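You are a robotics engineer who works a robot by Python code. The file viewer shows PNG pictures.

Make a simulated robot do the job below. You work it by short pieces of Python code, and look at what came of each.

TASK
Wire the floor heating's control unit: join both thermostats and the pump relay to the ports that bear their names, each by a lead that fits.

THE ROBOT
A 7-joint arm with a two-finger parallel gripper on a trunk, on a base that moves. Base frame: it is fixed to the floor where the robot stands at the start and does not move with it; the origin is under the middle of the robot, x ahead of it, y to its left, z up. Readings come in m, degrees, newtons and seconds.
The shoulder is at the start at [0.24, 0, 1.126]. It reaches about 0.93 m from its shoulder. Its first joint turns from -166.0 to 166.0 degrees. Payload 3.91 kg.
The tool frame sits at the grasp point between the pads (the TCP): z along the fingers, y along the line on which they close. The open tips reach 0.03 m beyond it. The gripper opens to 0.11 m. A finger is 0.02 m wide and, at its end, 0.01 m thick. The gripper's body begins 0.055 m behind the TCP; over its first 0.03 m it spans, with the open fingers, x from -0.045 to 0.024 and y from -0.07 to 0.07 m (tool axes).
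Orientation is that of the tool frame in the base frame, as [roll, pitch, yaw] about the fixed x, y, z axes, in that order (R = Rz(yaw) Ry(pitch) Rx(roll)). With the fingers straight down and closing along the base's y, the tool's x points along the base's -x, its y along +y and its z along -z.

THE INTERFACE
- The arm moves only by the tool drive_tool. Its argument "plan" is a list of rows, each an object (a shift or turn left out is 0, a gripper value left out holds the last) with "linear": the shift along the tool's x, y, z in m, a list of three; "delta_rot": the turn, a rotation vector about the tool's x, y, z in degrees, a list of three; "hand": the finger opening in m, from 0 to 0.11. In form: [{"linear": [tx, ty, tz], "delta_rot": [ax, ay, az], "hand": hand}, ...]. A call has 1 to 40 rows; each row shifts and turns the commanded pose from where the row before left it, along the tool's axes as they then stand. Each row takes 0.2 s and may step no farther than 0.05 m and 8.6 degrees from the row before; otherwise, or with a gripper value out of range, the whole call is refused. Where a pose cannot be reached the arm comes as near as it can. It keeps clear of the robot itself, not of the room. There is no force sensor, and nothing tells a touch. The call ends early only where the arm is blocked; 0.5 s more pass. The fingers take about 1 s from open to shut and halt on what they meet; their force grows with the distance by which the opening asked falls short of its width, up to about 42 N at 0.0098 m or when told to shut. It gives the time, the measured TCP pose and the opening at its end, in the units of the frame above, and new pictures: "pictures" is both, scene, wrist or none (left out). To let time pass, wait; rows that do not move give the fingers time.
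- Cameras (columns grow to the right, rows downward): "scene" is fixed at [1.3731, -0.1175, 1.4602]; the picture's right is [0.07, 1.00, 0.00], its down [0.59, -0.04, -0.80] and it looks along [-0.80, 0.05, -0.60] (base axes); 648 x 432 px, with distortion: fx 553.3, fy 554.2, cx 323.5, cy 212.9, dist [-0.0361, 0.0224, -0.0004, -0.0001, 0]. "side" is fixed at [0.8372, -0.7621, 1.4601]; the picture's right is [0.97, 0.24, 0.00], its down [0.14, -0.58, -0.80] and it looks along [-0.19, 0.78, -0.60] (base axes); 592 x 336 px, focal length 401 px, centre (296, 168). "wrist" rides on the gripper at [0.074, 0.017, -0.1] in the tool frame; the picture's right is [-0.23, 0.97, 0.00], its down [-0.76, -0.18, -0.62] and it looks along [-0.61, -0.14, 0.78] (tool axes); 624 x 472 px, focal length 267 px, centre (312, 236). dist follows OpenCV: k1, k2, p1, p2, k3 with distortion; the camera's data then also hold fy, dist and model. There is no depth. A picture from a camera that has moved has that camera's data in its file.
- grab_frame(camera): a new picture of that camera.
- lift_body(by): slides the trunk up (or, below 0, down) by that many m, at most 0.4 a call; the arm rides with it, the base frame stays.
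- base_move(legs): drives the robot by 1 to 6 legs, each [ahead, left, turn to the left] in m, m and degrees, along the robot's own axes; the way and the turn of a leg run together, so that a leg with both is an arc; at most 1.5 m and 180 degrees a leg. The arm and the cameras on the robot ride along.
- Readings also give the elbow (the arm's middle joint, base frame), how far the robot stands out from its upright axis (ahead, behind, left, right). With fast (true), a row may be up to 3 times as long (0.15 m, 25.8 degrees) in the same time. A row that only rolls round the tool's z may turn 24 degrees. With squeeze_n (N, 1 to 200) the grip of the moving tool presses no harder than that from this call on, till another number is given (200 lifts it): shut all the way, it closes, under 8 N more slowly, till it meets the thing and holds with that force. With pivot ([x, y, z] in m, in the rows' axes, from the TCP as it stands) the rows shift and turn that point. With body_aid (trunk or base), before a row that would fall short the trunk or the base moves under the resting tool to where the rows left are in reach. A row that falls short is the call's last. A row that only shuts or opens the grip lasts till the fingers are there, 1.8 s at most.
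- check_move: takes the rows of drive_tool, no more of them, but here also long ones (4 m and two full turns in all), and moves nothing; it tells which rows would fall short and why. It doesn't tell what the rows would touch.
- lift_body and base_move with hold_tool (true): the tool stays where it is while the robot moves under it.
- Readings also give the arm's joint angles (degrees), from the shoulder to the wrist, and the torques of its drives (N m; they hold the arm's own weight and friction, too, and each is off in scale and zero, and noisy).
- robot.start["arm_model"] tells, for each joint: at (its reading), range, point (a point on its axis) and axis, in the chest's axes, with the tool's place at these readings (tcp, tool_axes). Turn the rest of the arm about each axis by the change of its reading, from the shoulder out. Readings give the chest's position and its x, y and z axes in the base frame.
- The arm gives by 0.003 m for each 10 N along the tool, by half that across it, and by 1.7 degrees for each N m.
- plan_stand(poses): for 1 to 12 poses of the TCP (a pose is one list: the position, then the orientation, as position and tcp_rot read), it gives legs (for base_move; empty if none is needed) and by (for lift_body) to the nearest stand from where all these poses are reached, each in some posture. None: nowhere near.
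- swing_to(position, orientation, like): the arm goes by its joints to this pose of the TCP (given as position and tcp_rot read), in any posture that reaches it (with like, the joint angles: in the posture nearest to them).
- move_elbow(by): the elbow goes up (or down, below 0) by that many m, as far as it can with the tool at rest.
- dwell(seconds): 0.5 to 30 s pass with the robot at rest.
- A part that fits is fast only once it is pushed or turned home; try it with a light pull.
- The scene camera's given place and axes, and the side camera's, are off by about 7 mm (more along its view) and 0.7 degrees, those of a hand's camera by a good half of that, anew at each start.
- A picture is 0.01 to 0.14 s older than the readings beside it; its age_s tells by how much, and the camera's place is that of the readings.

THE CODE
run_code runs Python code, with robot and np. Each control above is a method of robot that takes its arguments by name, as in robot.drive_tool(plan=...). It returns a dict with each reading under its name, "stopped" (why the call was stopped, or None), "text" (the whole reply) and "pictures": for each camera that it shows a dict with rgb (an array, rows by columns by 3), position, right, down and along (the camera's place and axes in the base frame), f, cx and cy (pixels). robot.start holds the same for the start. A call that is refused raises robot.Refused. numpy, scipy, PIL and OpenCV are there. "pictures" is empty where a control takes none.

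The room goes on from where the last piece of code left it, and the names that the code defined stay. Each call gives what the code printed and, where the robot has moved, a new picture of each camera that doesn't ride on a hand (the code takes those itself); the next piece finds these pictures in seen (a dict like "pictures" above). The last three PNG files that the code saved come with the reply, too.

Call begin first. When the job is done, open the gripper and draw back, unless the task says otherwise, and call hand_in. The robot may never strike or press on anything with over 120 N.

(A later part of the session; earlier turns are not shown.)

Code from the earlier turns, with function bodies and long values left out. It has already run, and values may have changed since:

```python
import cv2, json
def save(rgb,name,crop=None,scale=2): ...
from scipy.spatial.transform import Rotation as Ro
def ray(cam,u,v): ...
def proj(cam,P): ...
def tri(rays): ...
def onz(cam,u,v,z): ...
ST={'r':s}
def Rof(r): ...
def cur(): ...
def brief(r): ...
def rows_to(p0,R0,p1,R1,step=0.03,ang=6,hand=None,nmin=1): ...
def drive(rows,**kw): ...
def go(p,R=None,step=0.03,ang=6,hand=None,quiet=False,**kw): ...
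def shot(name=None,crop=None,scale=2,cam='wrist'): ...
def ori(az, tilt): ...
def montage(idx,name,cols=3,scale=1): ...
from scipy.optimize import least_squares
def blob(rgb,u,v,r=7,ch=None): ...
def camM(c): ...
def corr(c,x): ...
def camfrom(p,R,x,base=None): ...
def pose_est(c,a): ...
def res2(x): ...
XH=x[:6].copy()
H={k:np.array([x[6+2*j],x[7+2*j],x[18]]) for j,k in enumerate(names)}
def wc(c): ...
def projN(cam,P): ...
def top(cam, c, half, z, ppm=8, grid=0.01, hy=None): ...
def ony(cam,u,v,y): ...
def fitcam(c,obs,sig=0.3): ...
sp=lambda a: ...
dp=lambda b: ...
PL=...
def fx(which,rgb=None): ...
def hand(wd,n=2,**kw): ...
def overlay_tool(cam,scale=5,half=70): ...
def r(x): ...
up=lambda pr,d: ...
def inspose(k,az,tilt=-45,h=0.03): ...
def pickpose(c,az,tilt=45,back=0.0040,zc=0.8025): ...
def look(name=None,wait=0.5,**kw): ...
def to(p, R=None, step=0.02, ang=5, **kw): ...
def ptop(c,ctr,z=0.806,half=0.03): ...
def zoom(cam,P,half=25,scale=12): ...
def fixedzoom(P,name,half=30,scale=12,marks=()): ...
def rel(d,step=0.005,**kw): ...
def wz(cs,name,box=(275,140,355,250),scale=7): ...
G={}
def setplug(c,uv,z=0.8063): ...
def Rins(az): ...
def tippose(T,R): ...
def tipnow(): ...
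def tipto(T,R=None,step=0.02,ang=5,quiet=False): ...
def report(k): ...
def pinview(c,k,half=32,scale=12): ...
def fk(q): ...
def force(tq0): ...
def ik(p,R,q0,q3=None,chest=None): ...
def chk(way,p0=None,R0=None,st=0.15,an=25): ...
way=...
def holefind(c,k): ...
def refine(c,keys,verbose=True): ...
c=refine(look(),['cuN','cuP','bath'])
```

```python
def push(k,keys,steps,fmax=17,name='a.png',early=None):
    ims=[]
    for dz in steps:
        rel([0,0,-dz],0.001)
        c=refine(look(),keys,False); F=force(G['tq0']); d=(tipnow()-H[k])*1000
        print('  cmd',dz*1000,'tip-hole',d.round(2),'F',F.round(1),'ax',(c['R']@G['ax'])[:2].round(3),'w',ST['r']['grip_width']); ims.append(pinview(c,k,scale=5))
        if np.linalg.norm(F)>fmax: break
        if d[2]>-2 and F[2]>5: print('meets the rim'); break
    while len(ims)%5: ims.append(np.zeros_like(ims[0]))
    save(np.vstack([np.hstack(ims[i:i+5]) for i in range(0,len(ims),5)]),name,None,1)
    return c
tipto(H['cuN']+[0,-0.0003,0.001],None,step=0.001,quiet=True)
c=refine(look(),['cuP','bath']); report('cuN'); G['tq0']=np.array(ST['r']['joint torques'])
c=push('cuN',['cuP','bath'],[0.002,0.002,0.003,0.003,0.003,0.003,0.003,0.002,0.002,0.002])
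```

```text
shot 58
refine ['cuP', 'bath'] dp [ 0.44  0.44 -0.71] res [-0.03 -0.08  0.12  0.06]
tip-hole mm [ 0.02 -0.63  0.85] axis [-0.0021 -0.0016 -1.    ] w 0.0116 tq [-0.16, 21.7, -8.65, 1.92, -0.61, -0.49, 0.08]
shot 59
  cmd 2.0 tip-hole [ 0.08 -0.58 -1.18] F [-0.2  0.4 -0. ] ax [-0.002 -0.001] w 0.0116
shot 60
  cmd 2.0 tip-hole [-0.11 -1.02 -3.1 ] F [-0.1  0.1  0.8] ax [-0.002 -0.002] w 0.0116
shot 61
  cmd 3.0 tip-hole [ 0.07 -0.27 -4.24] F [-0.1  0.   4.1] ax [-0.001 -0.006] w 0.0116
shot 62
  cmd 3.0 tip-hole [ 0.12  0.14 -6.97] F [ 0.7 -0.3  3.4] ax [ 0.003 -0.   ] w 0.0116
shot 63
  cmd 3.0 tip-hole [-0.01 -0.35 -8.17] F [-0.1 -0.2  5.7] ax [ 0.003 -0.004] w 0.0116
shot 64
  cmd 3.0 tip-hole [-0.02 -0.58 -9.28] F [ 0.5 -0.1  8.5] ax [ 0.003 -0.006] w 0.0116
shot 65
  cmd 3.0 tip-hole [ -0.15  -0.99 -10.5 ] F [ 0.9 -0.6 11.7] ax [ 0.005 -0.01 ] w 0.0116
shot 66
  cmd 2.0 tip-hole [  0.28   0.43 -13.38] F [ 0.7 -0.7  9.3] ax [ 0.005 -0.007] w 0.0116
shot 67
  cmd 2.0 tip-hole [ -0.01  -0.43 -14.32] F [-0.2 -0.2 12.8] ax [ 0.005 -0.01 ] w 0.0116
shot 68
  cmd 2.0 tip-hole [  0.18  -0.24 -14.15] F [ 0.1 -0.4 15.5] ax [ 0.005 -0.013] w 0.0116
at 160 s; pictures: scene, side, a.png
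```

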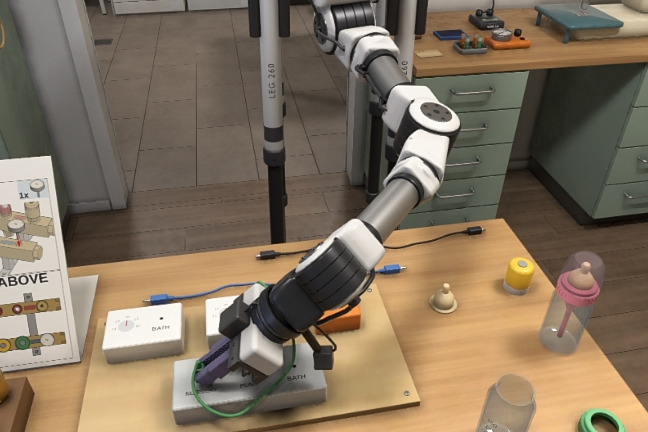

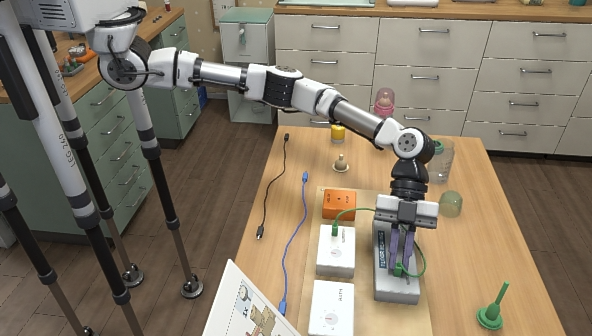

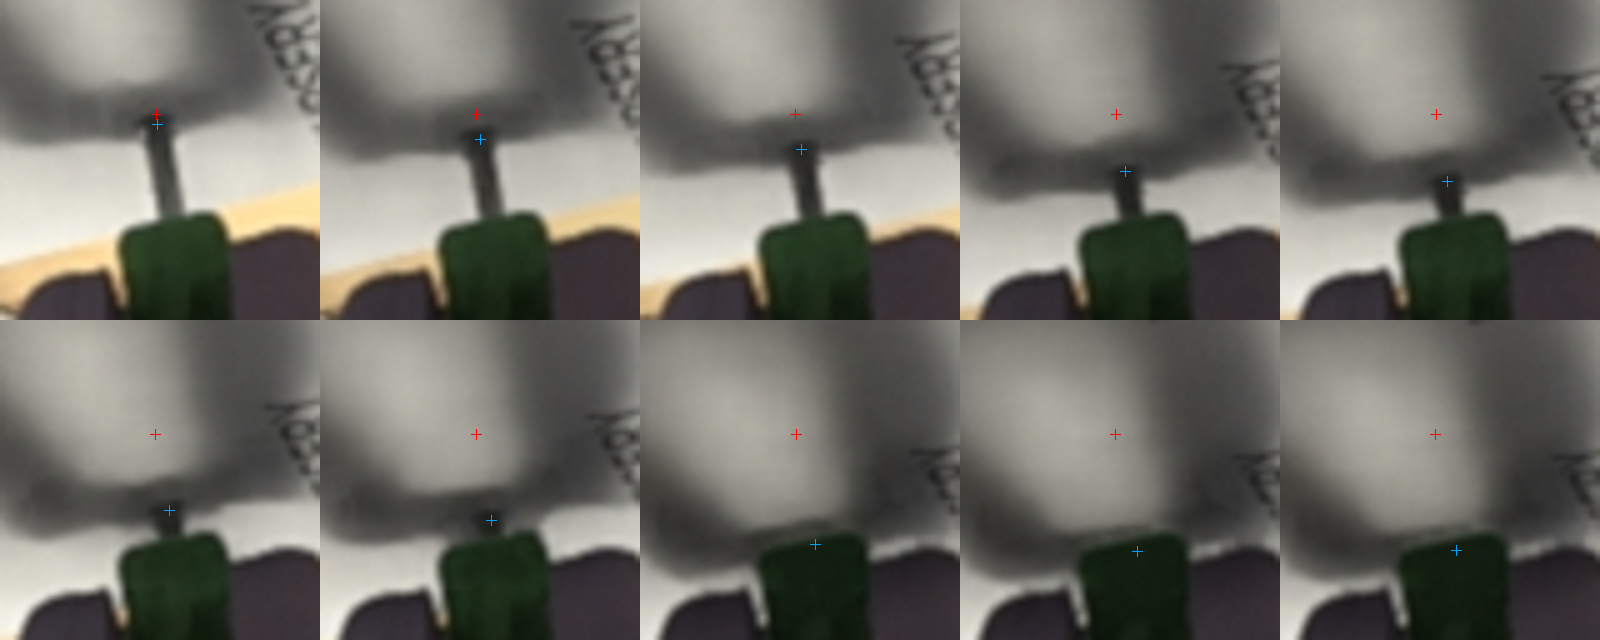

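```python
def state(k,keys,tag=''):
    c=refine(look(),keys,False); F=force(G['tq0']); print('  ',tag,'tip-hole',((tipnow()-H[k])*1000).round(2),'F',F.round(1)); return c,F
def finish(k,keys,stiff):
    rel([0,0,-0.002],0.001); c,F=state(k,keys,'extra push')
    rel([0,0,(F[2]-2)/stiff/1000*0.9],0.0015); c,F=state(k,keys,'unload')
    for i in range(5):
        if F[2]<-2: break
        rel([0,0,0.0015],0.001); c,F=state(k,keys,'pull')
    rel([0,0,-(3-F[2])/stiff/1000],0.001); c,F=state(k,keys,'neutral')
    return c
c=finish('cuN',['cuP','bath'],1.8)
```

```text
shot 69
   extra push tip-hole [ -0.07  -0.54 -14.25] F [ 0.2 -0.5 18.8]
shot 70
   unload tip-hole [ -0.05  -0.59 -14.44] F [ 0.5 -0.3  5.9]
shot 71
   pull tip-hole [ -0.04  -0.59 -14.43] F [ 0.7 -0.3  4.5]
shot 72
   pull tip-hole [  0.14  -0.07 -14.12] F [ 0.2 -0.1  0.1]
shot 73
   pull tip-hole [  0.    -0.65 -14.41] F [-0.6 -1.7 -5.3]
shot 74
   neutral tip-hole [ -0.03  -0.48 -14.3 ] F [ 0.6 -0.2  4.5]
at 168 s; pictures: scene, side
```

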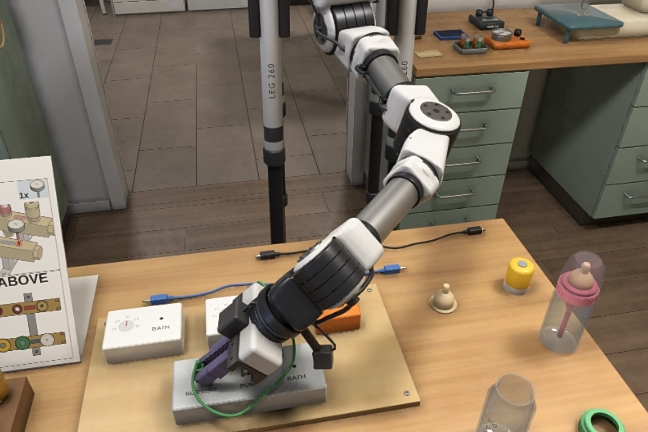

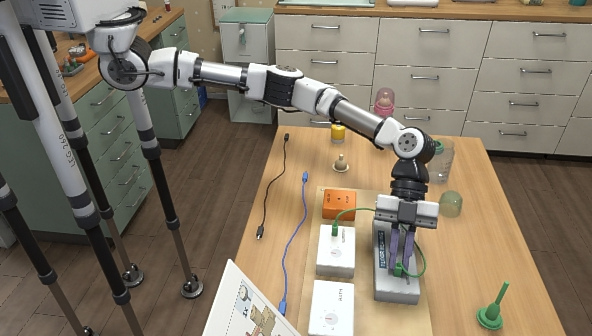

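```python
rel([0,0,0.0015],0.001)
hand(0.026)
p,R=ST['est']; rel(-R[:,2]*0.045,0.008)
c=look('a.png')
rel([0,0.01,0.05],0.02)
go((0.78,-0.05,1.03),ori(60,0))
save(fx('scene')['rgb'],'b.png',(80,220,440,432),4); save(fx('side')['rgb'],'c.png',(240,160,460,336),5)
```

```text
width 0.0257
shot 75
t 175.6 p [0.7793, -0.0507, 1.03] rot [-179.6, -0.2, 60.1] w 0.0257 q [-41.2, 106.3, 88.0, 90.6, 73.8, 92.2, -110.0] elb [0.5188, 0.2009, 1.217] chest z 1.1118 stopped None
  err mm [-0.7 -0.7  0. ] deg 0.46
at 176 s; pictures: scene, side, a.png, b.png, c.png
```

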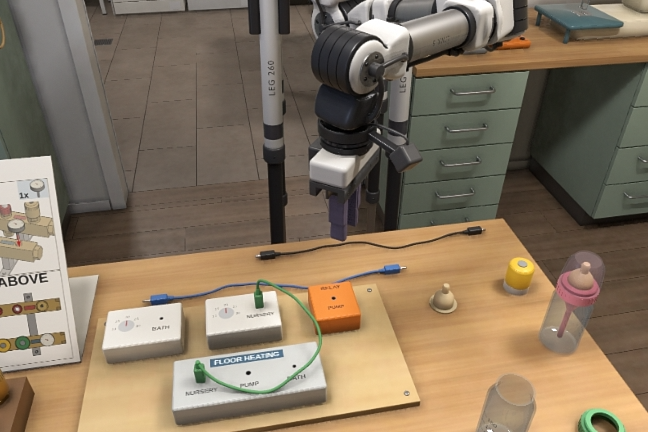

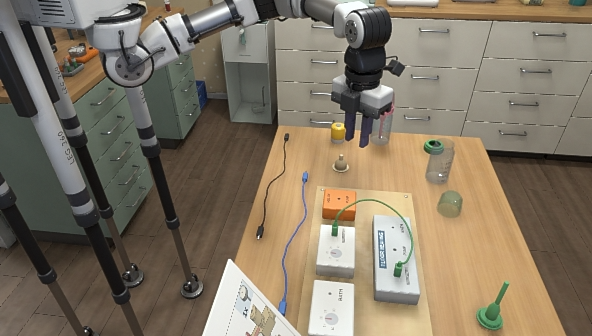

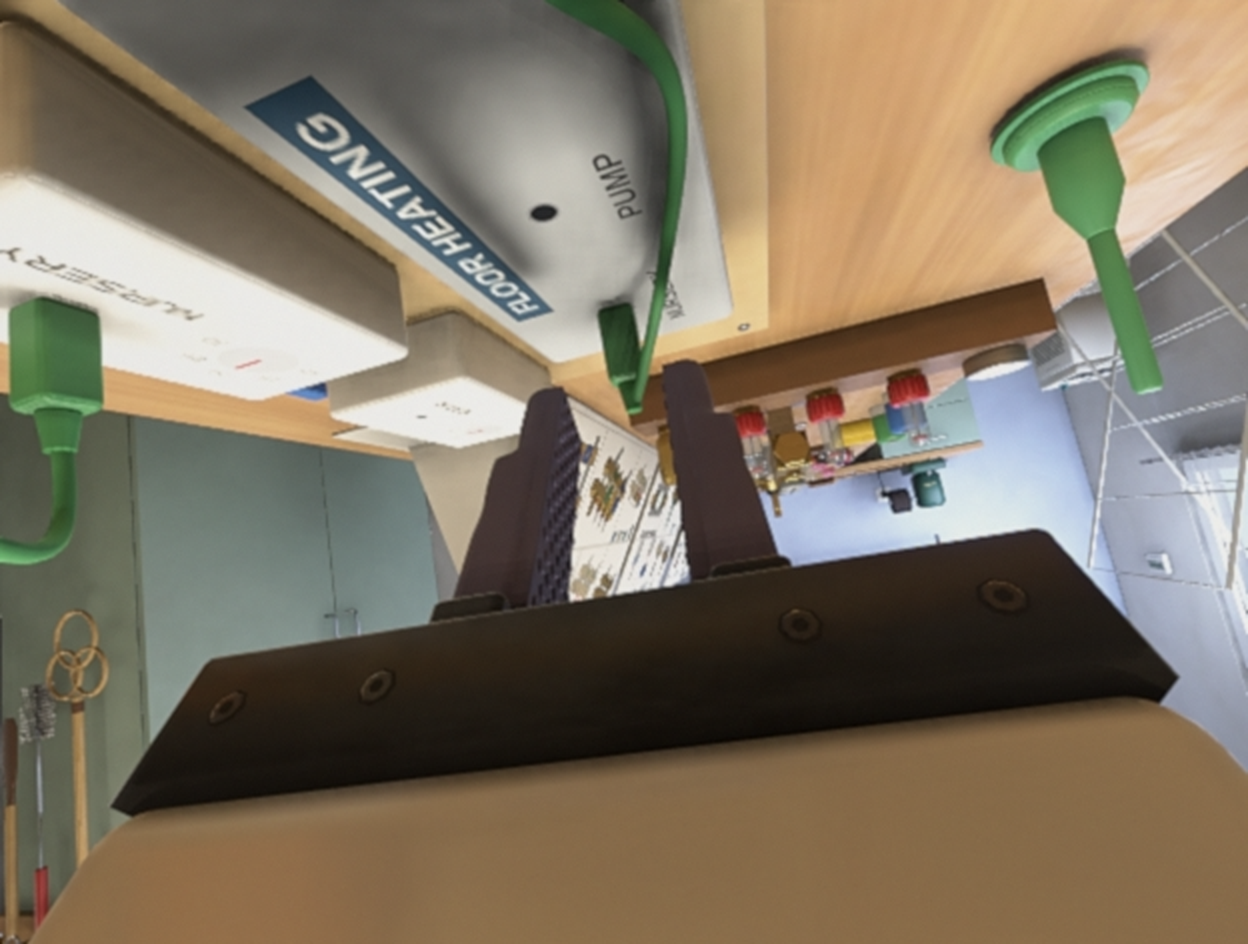

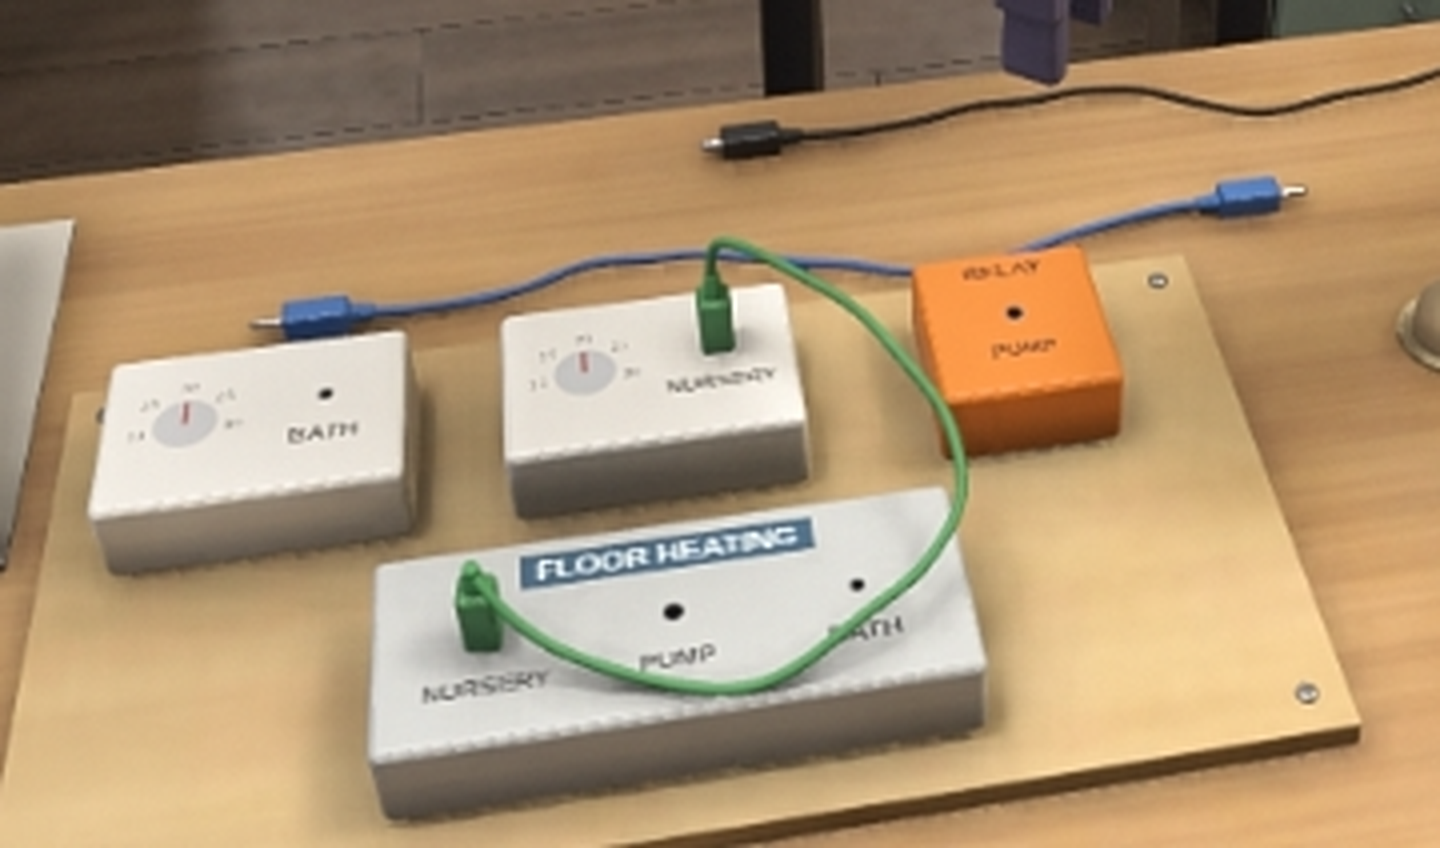

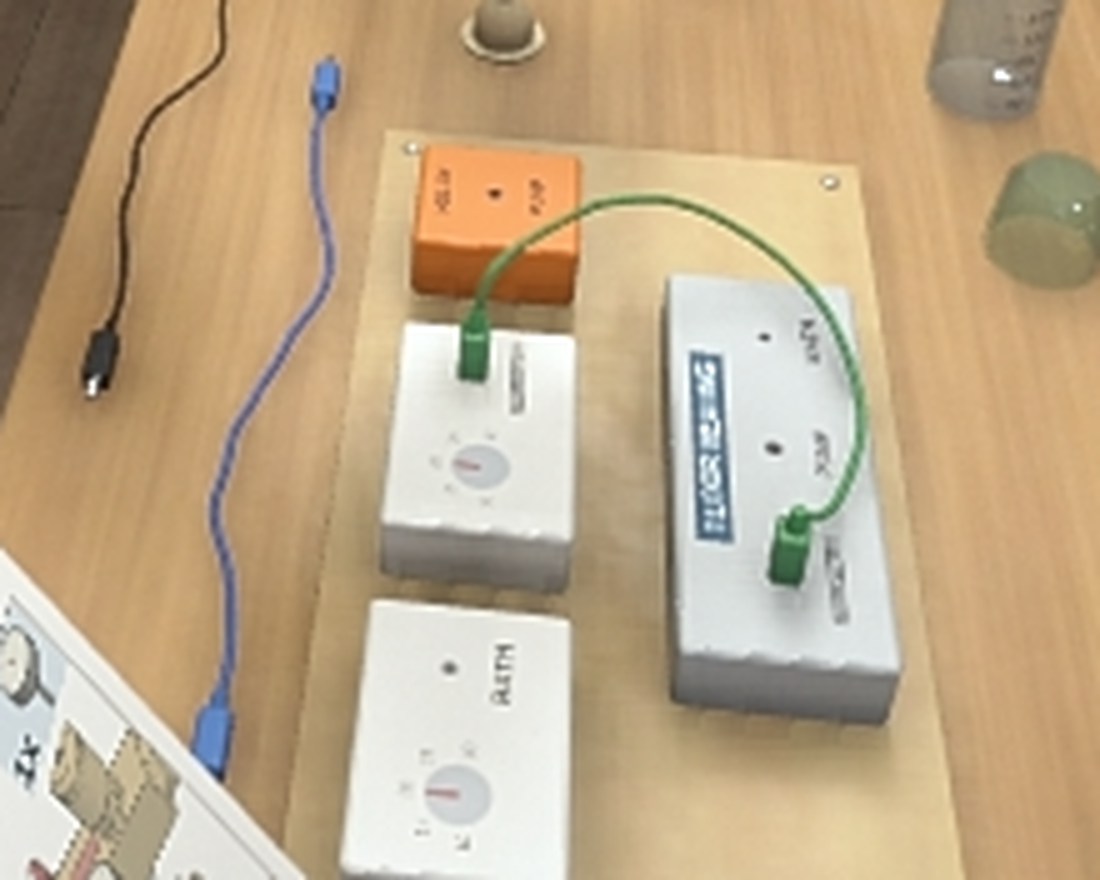

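```python
pp=pickpose(PL['k1'],276.5,zc=0.802)
way=[((0.70,-0.08,1.02),ori(0,0)),((0.64,-0.12,0.99),ori(290,20)),up(pp,0.1),up(pp,0.03)]
if chk(way+[pp]):
    hand(0.030)
    for w_ in way: go(*w_)
    c=look('a.png'); print(c['p']-pp[0])
    save(top(c,PL['k1'],0.035,0.8063,ppm=12),'b.png',None,1)
```

```text
10 every row is in reach
width 0.0298
t 179.1 p [0.7009, -0.0817, 1.022] rot [179.8, 0.0, 0.0] w 0.0298 q [-45.5, 102.2, 82.8, 108.3, 76.1, 92.7, -63.8] elb [0.5103, 0.2253, 1.1984] chest z 1.1188 stopped None
  err mm [ 0.9 -1.7  2. ] deg 0.2
t 182.1 p [0.6394, -0.1196, 0.9896] rot [-179.8, -20.0, -70.2] w 0.0298 q [-54.9, 88.8, 78.9, 127.3, 85.3, 79.5, -2.7] elb [0.4744, 0.2763, 1.1173] chest z 1.1188 stopped None
  err mm [-0.6  0.4 -0.4] deg 0.23
t 183.5 p [0.5911, -0.1482, 0.9302] rot [179.5, -45.4, -83.2] w 0.0298 q [-68.6, 67.9, 89.5, 135.4, 90.2, 63.0, 20.5] elb [0.3948, 0.2989, 0.9821] chest z 1.1188 stopped None
  err mm [-0.8062 -1.0768  0.2693] deg 0.54
t 184.5 p [0.5919, -0.1457, 0.86] rot [179.6, -45.0, -83.2] w 0.0298 q [-71.7, 64.1, 100.3, 132.4, 97.2, 59.0, 26.3] elb [0.3718, 0.2948, 0.9571] chest z 1.1188 stopped None
  err mm [-0.0062  1.4232  0.0693] deg 0.28
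shot 76
[-0.      0.0017  0.0303]
at 185 s; pictures: scene, side, a.png, b.png
```

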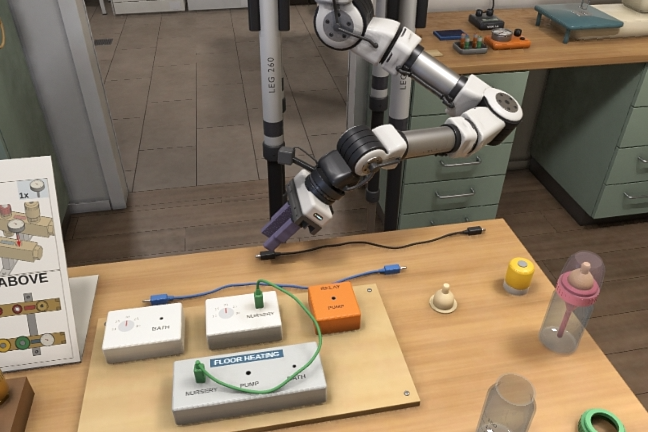

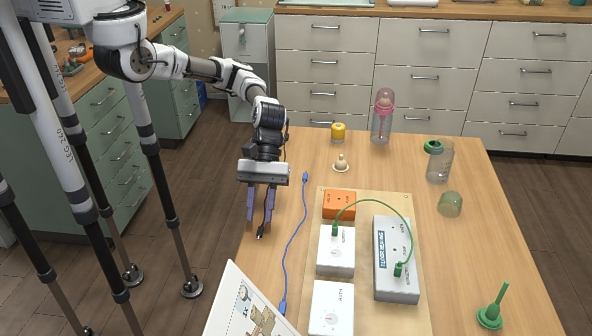

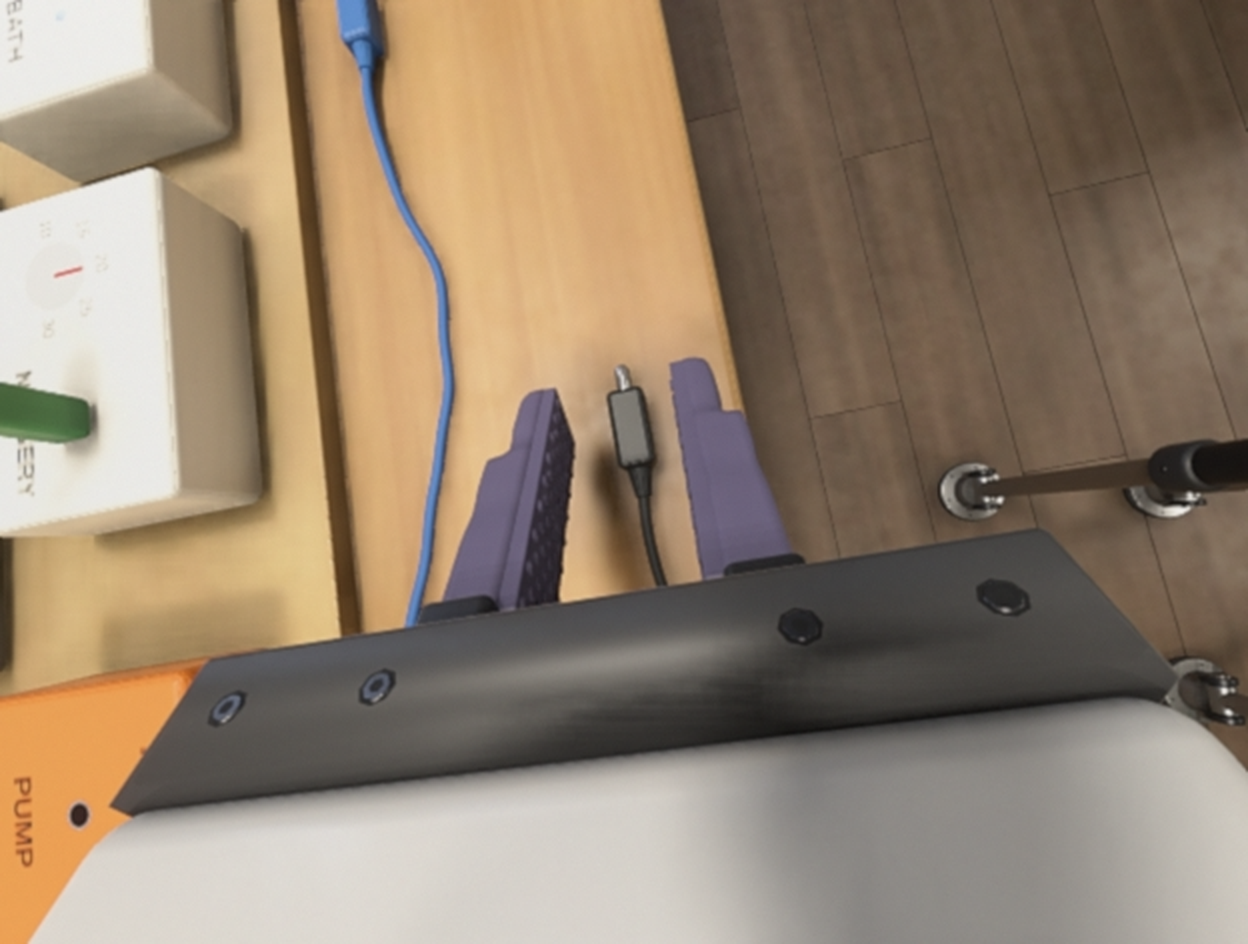

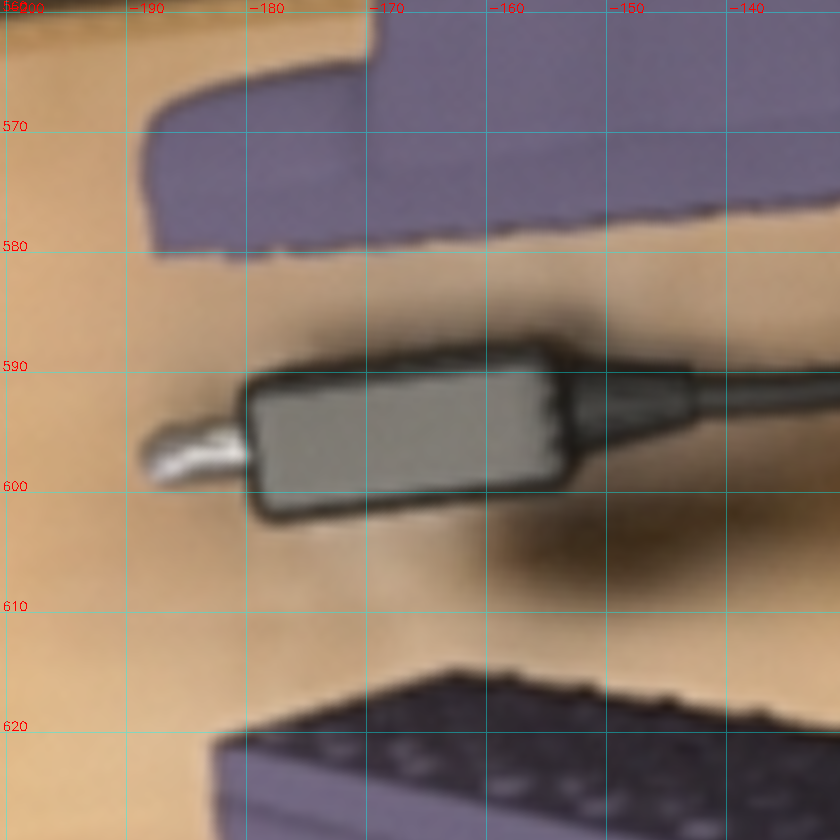

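```python
ST['r']=robot.move_elbow(by=0.17); brief(ST['r'])
c=look()
PL['k1']=(0.5944,-0.1660)
pp=pickpose(PL['k1'],276.7,zc=0.802)
to(*pp,step=0.008)
cA=look(); print(cA['p']-pp[0])
save(ptop(cA,PL['k1']),'a.png',None,1); wz([cA],'b.png')
```

```text
t 186.6 p [0.5923, -0.1454, 0.8599] rot [179.7, -44.8, -83.3] w 0.0298 q [-63.1, 90.4, 113.9, 131.3, 87.0, 29.3, 25.8] elb [0.4336, 0.3058, 1.1299] chest z 1.1374 stopped None
shot 77
t 188.3 p [0.5922, -0.1477, 0.8307] rot [-179.5, -44.9, -83.5] w 0.0298 q [-61.8, 88.1, 117.9, 129.4, 92.7, 26.8, 24.0] elb [0.4361, 0.3034, 1.1071] chest z 1.1374 stopped None
shot 78
[ 0.     -0.0003 -0.0002]
at 189 s; pictures: scene, side, a.png, b.png
```

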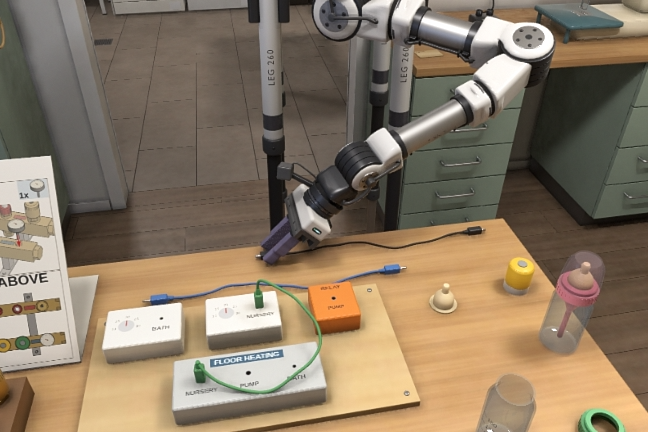

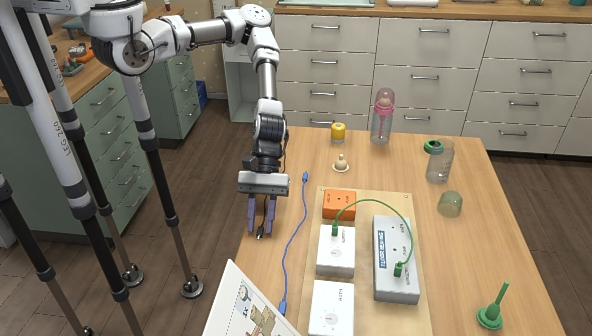

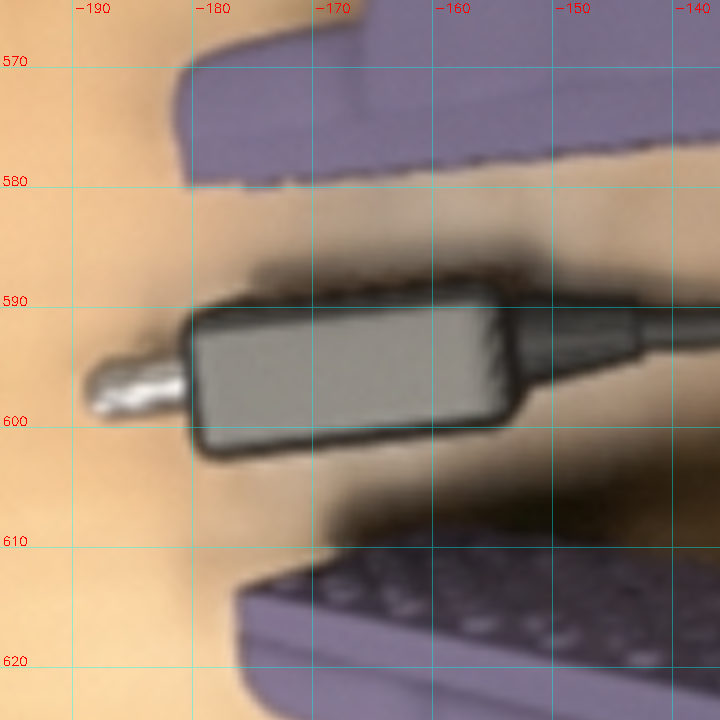

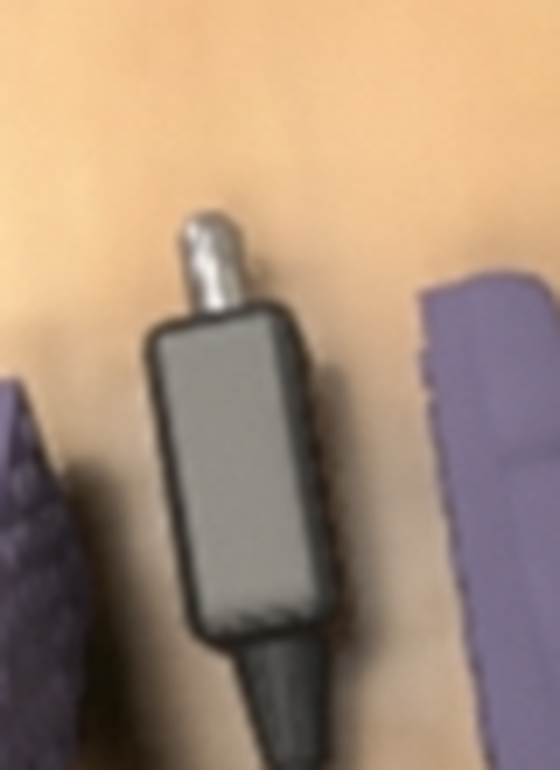

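```python
rel([0,0.0012,0]); cA=look()
hand(0.0,4); cB=look(); print(cB['p'])
rel([0,0,0.025],0.008); cC=look(); brief(ST['r'])
wz([cA,cB,cC],'a.png')
```

```text
shot 79
width 0.0117
shot 80
[ 0.5925 -0.1479  0.8298]
shot 81
t 193.5 p [0.5919, -0.1471, 0.8539] rot [-179.6, -44.9, -83.3] w 0.0117 q [-62.7, 90.3, 114.9, 131.3, 89.7, 28.2, 23.8] elb [0.432, 0.3051, 1.1226] chest z 1.1374 stopped None
at 194 s; pictures: scene, side, a.png
```

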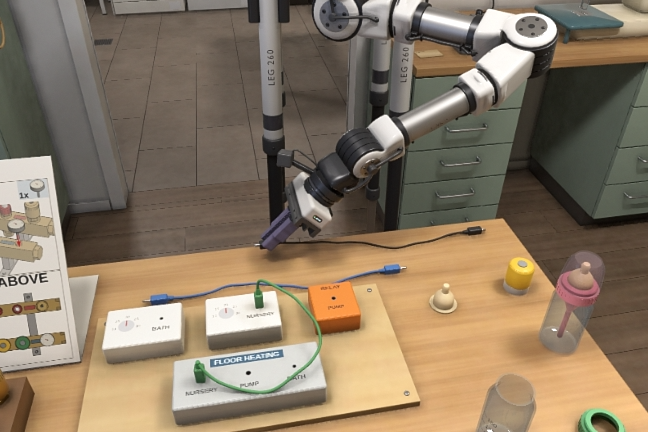

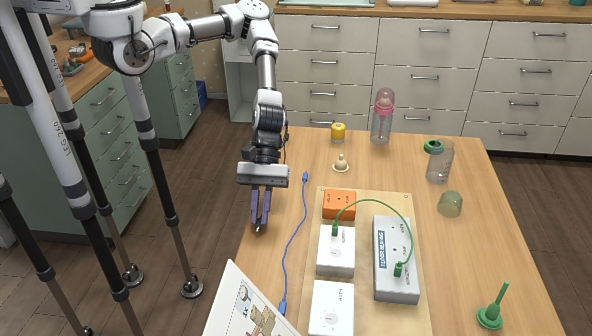

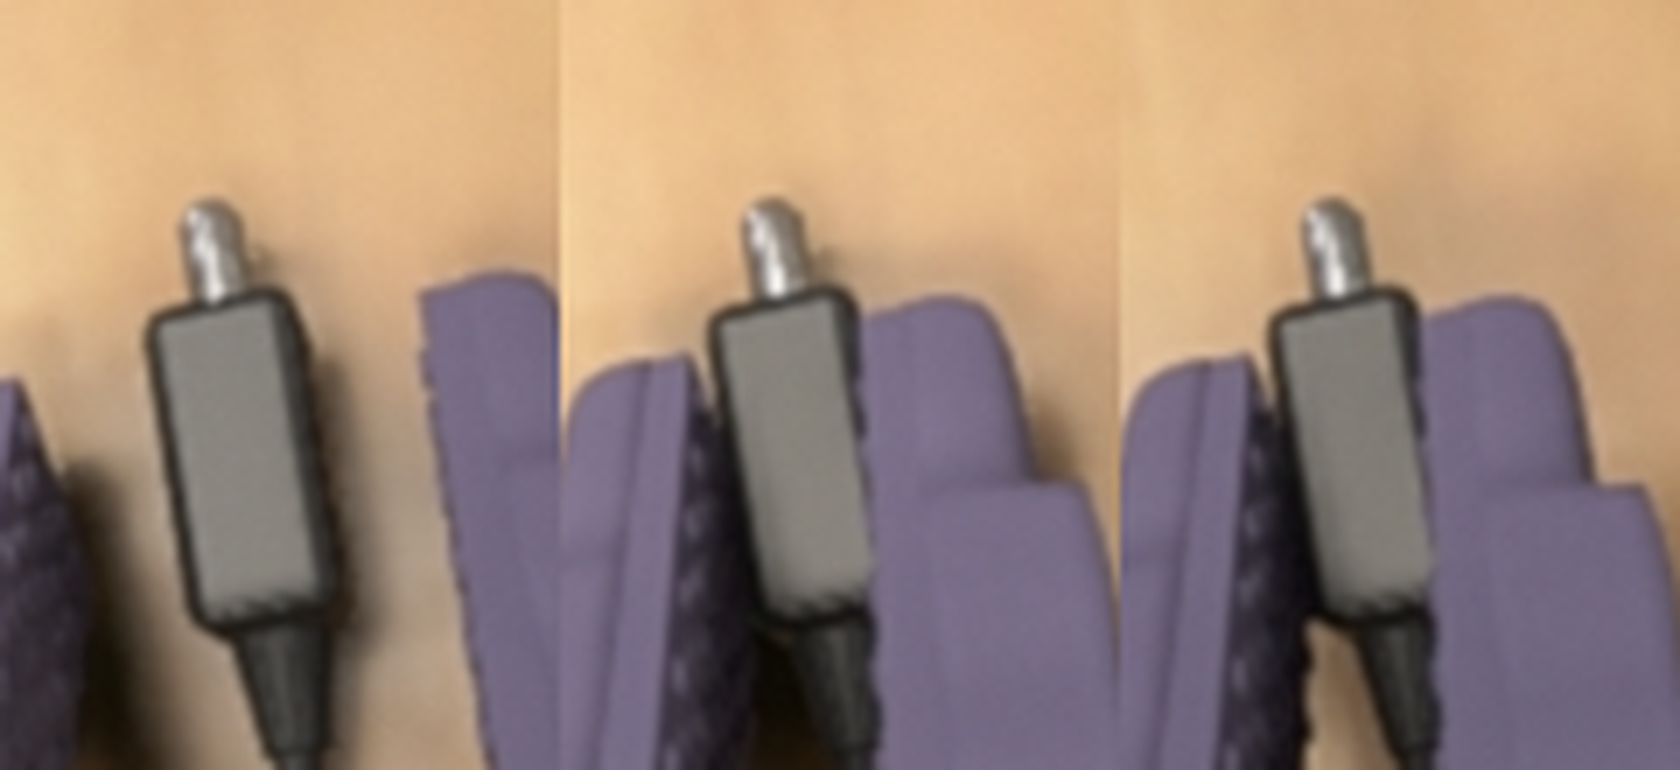

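```python
setplug(cB,(304.1,167.9))
way=[((0.64,-0.14,0.865),ori(270,25)),((0.69,-0.085,0.875),ori(235,-10)),(H['relay']+[0,0,0.02],Rins(195))]
if chk([tippose(*w_) for w_ in way]+[tippose(H['relay']-[0,0,0.02],Rins(195))]):
    for w_ in way: tipto(*w_)
    c=refine(look('a.png'),['relay','cuB','cuP']); report('relay')
    tipto(H['relay']+[0,0,0.005],Rins(195),step=0.005)
    c=refine(look(),['relay','cuB','cuP']); report('relay')
    save(pinview(c,'relay'),'b.png',None,1)
    fixedzoom(H['relay']+[0,0,0.01],'c.png',half=20,scale=18,marks=[tipnow()])
```

```text
tip world [ 0.5972 -0.1901  0.8063] tool [13.4661  0.6507 46.71  ] axis [ 0.7075 -0.      0.7067]
7 every row is in reach
t 195.1 p [0.6422, -0.1074, 0.9027] rot [179.9, -24.9, -90.0] w 0.0117 q [-55.6, 102.3, 105.0, 122.9, 73.8, 48.9, 31.8] elb [0.4675, 0.272, 1.2048] chest z 1.1374 stopped None
t 197.5 p [0.694, -0.081, 0.9244] rot [-180.0, 10.1, -125.1] w 0.0117 q [-40.3, 108.9, 104.7, 114.9, 86.7, 75.2, 52.5] elb [0.5236, 0.1952, 1.25] chest z 1.1389 stopped None
t 200.2 p [0.7315, -0.0668, 0.9115] rot [179.9, 44.9, -165.1] w 0.0117 q [-40.3, 109.7, 114.7, 128.7, 135.3, 74.0, 61.7] elb [0.5239, 0.1993, 1.2392] chest z 1.135 stopped None
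shot 82
refine ['relay', 'cuB', 'cuP'] dp [-0.06  0.03 -0.07] res [-0.01 -0.02  0.05  0.02 -0.02 -0.  ]
tip-hole mm [ 0.81 -0.86 20.73] axis [-0.0034 -0.0026 -1.    ] w 0.0117 tq [-0.17, 14.29, -7.83, -1.35, 0.69, 0.27, 0.09]
t 202.0 p [0.7302, -0.0667, 0.8961] rot [-179.8, 45.3, -164.8] w 0.0117 q [-39.6, 107.9, 116.8, 128.5, 138.4, 74.5, 60.1] elb [0.5261, 0.1983, 1.2302] chest z 1.1351 stopped None
shot 83
refine ['relay', 'cuP'] dp [-0.53 -0.35 -0.41] res [ 0.02 -0.09 -0.09  0.08]
tip-hole mm [-0.33  0.    5.04] axis [ 0.0055 -0.0014 -1.    ] w 0.0117 tq [-0.25, 14.54, -7.78, -0.45, 0.7, 0.29, 0.1]
at 202 s; pictures: scene, side, a.png, b.png, c.png
```

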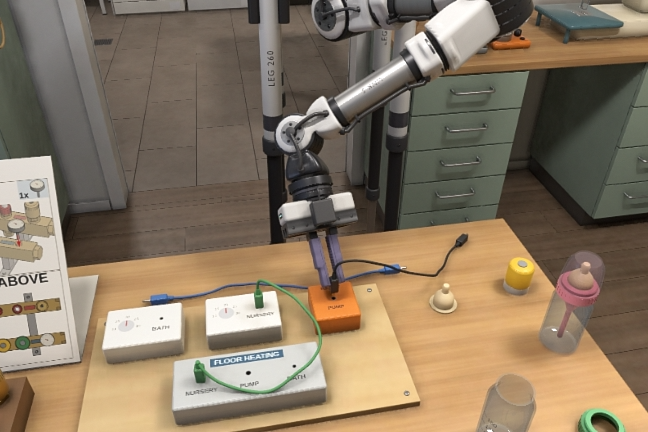

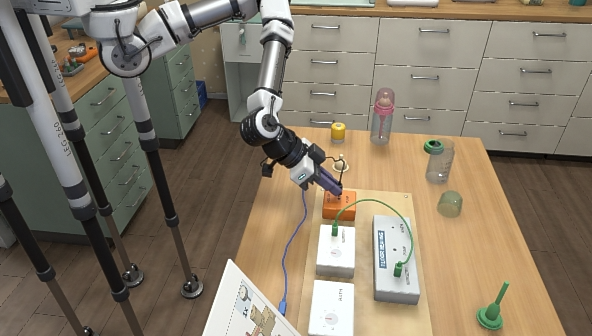

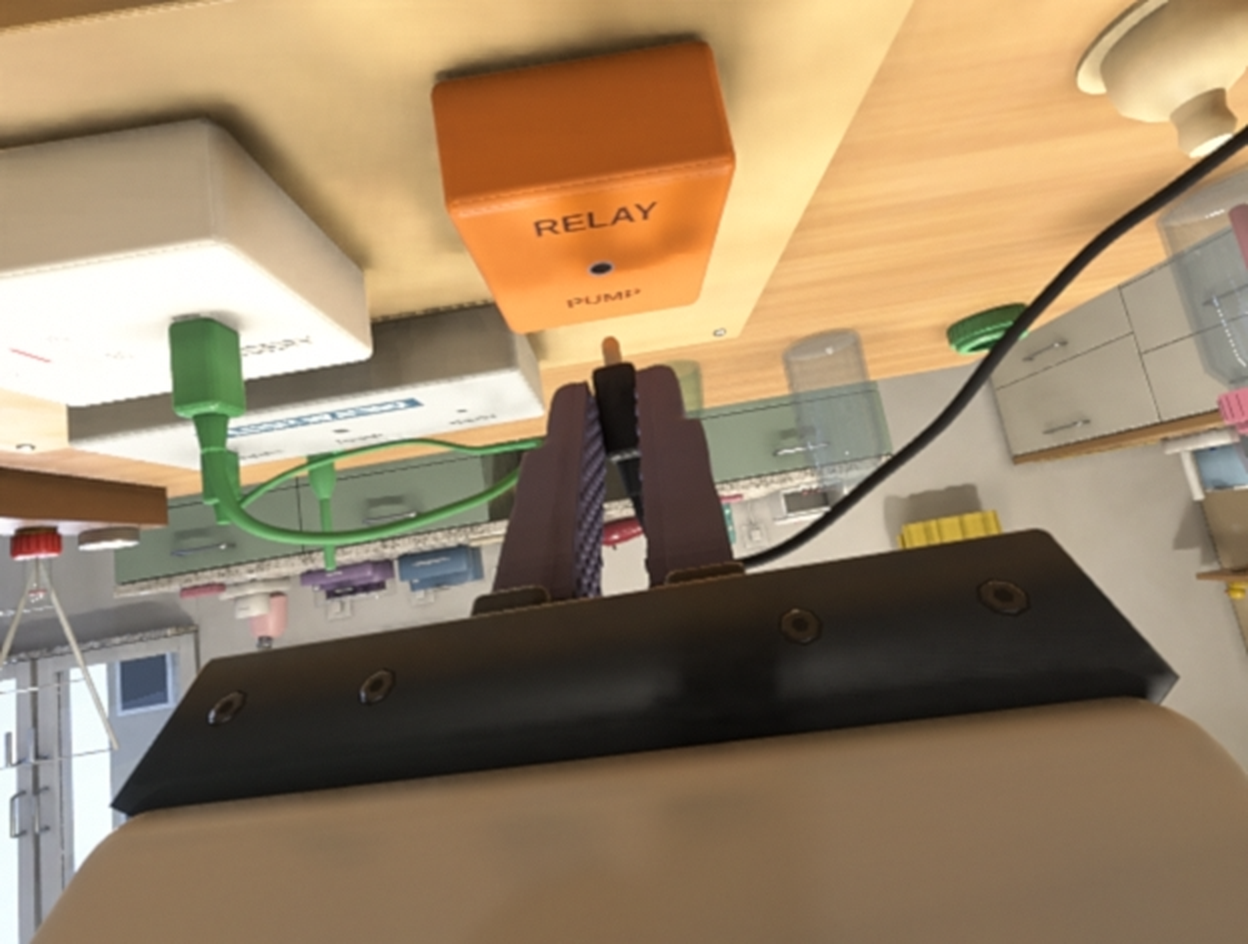

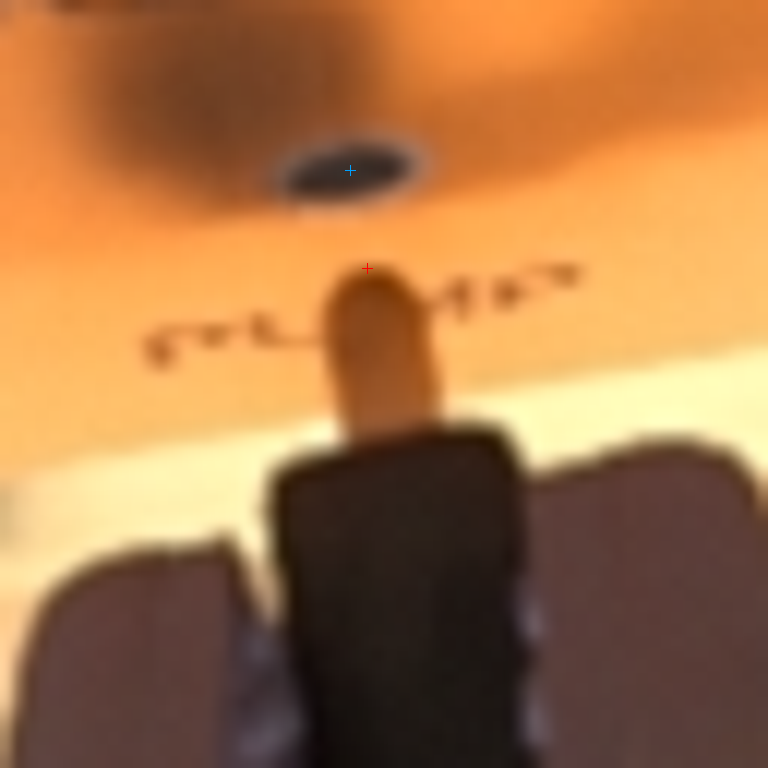

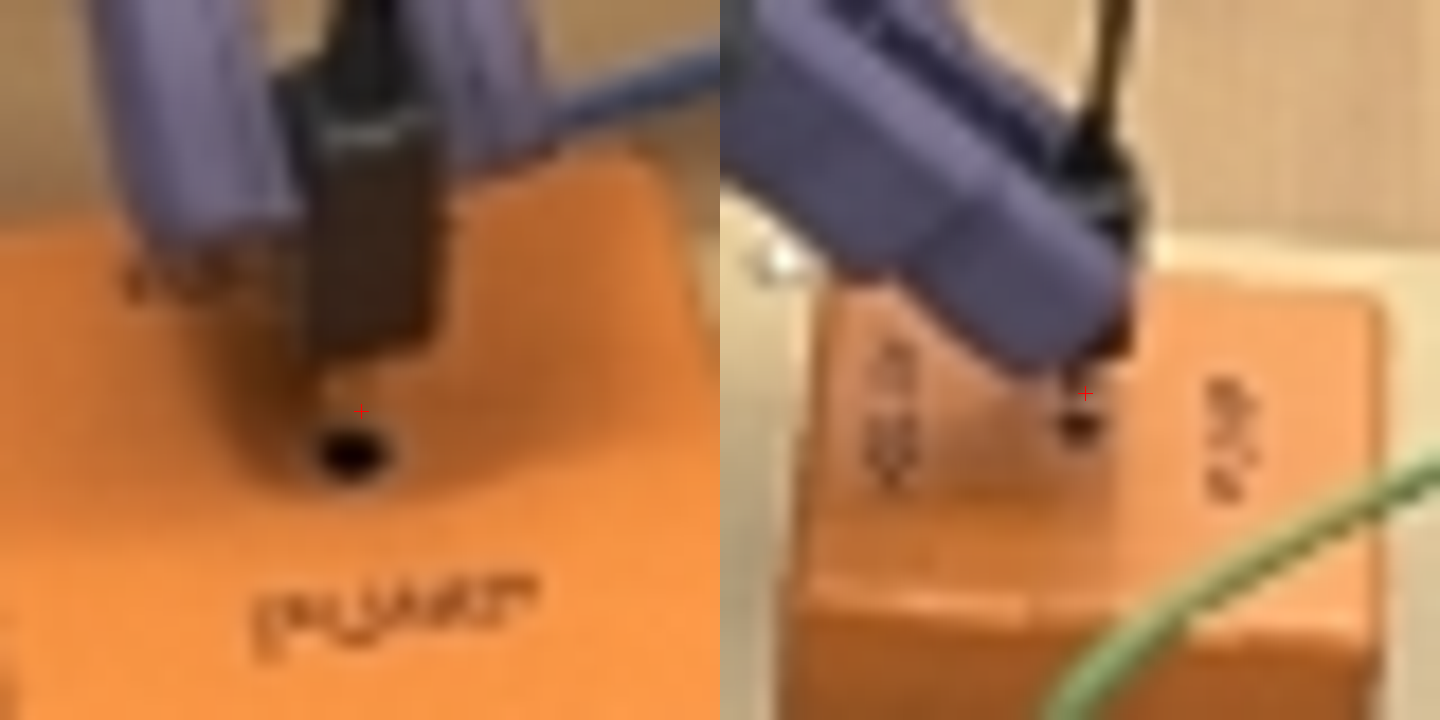

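```python
tipto(H['relay']+[0.0003,0.0000,0.0015],None,step=0.002,quiet=True)
c=refine(look(),['relay','cuP']); report('relay'); G['tq0']=np.array(ST['r']['joint torques'])
d=H['relay']+[0.0003,0,0]-tipnow(); d[2]=-0.001
rel(d*[0.6,0.6,1],0.001)
c=push('relay',[],[0.002,0.002,0.003,0.003,0.002,0.002,0.002,0.002])
```

```text
shot 84
refine ['relay', 'cuP'] dp [-0.19  0.81  0.36] res [ 0.11 -0.01 -0.04  0.06]
tip-hole mm [-0.4  -0.    1.27] axis [ 0.0047 -0.0023 -1.    ] w 0.0117 tq [-0.18, 15.01, -7.77, -0.52, 0.71, 0.29, 0.1]
shot 85
no holes
  cmd 2.0 tip-hole [ 0.89 -0.04 -0.89] F [-1.2  1.1  1.7] ax [ 0.004 -0.   ] w 0.0117
shot 86
no holes
  cmd 2.0 tip-hole [-0.27  0.17 -2.25] F [-0.7  0.7  4.1] ax [ 0.009 -0.001] w 0.0117
shot 87
no holes
  cmd 3.0 tip-hole [ 0.27 -0.16 -3.91] F [-1.   0.7  6.7] ax [ 0.01  -0.001] w 0.0117
shot 88
no holes
  cmd 3.0 tip-hole [-0.25  0.41 -5.64] F [-0.3  0.5  9.5] ax [ 0.015 -0.   ] w 0.0117
shot 89
no holes
  cmd 2.0 tip-hole [-0.05 -0.05 -7.27] F [-1.3  0.6 10. ] ax [0.013 0.002] w 0.0117
shot 90
no holes
  cmd 2.0 tip-hole [ 0.36  0.17 -9.3 ] F [-2.5  0.6  9.5] ax [0.012 0.003] w 0.0117
shot 91
no holes
  cmd 2.0 tip-hole [ 0.65  0.16 -9.97] F [-1.   1.1 13.9] ax [0.018 0.004] w 0.0117
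shot 92
no holes
  cmd 2.0 tip-hole [ 0.76 -0.1  -9.46] F [-0.8  1.4 18.2] ax [0.022 0.004] w 0.0117
at 215 s; pictures: scene, side, a.png
```

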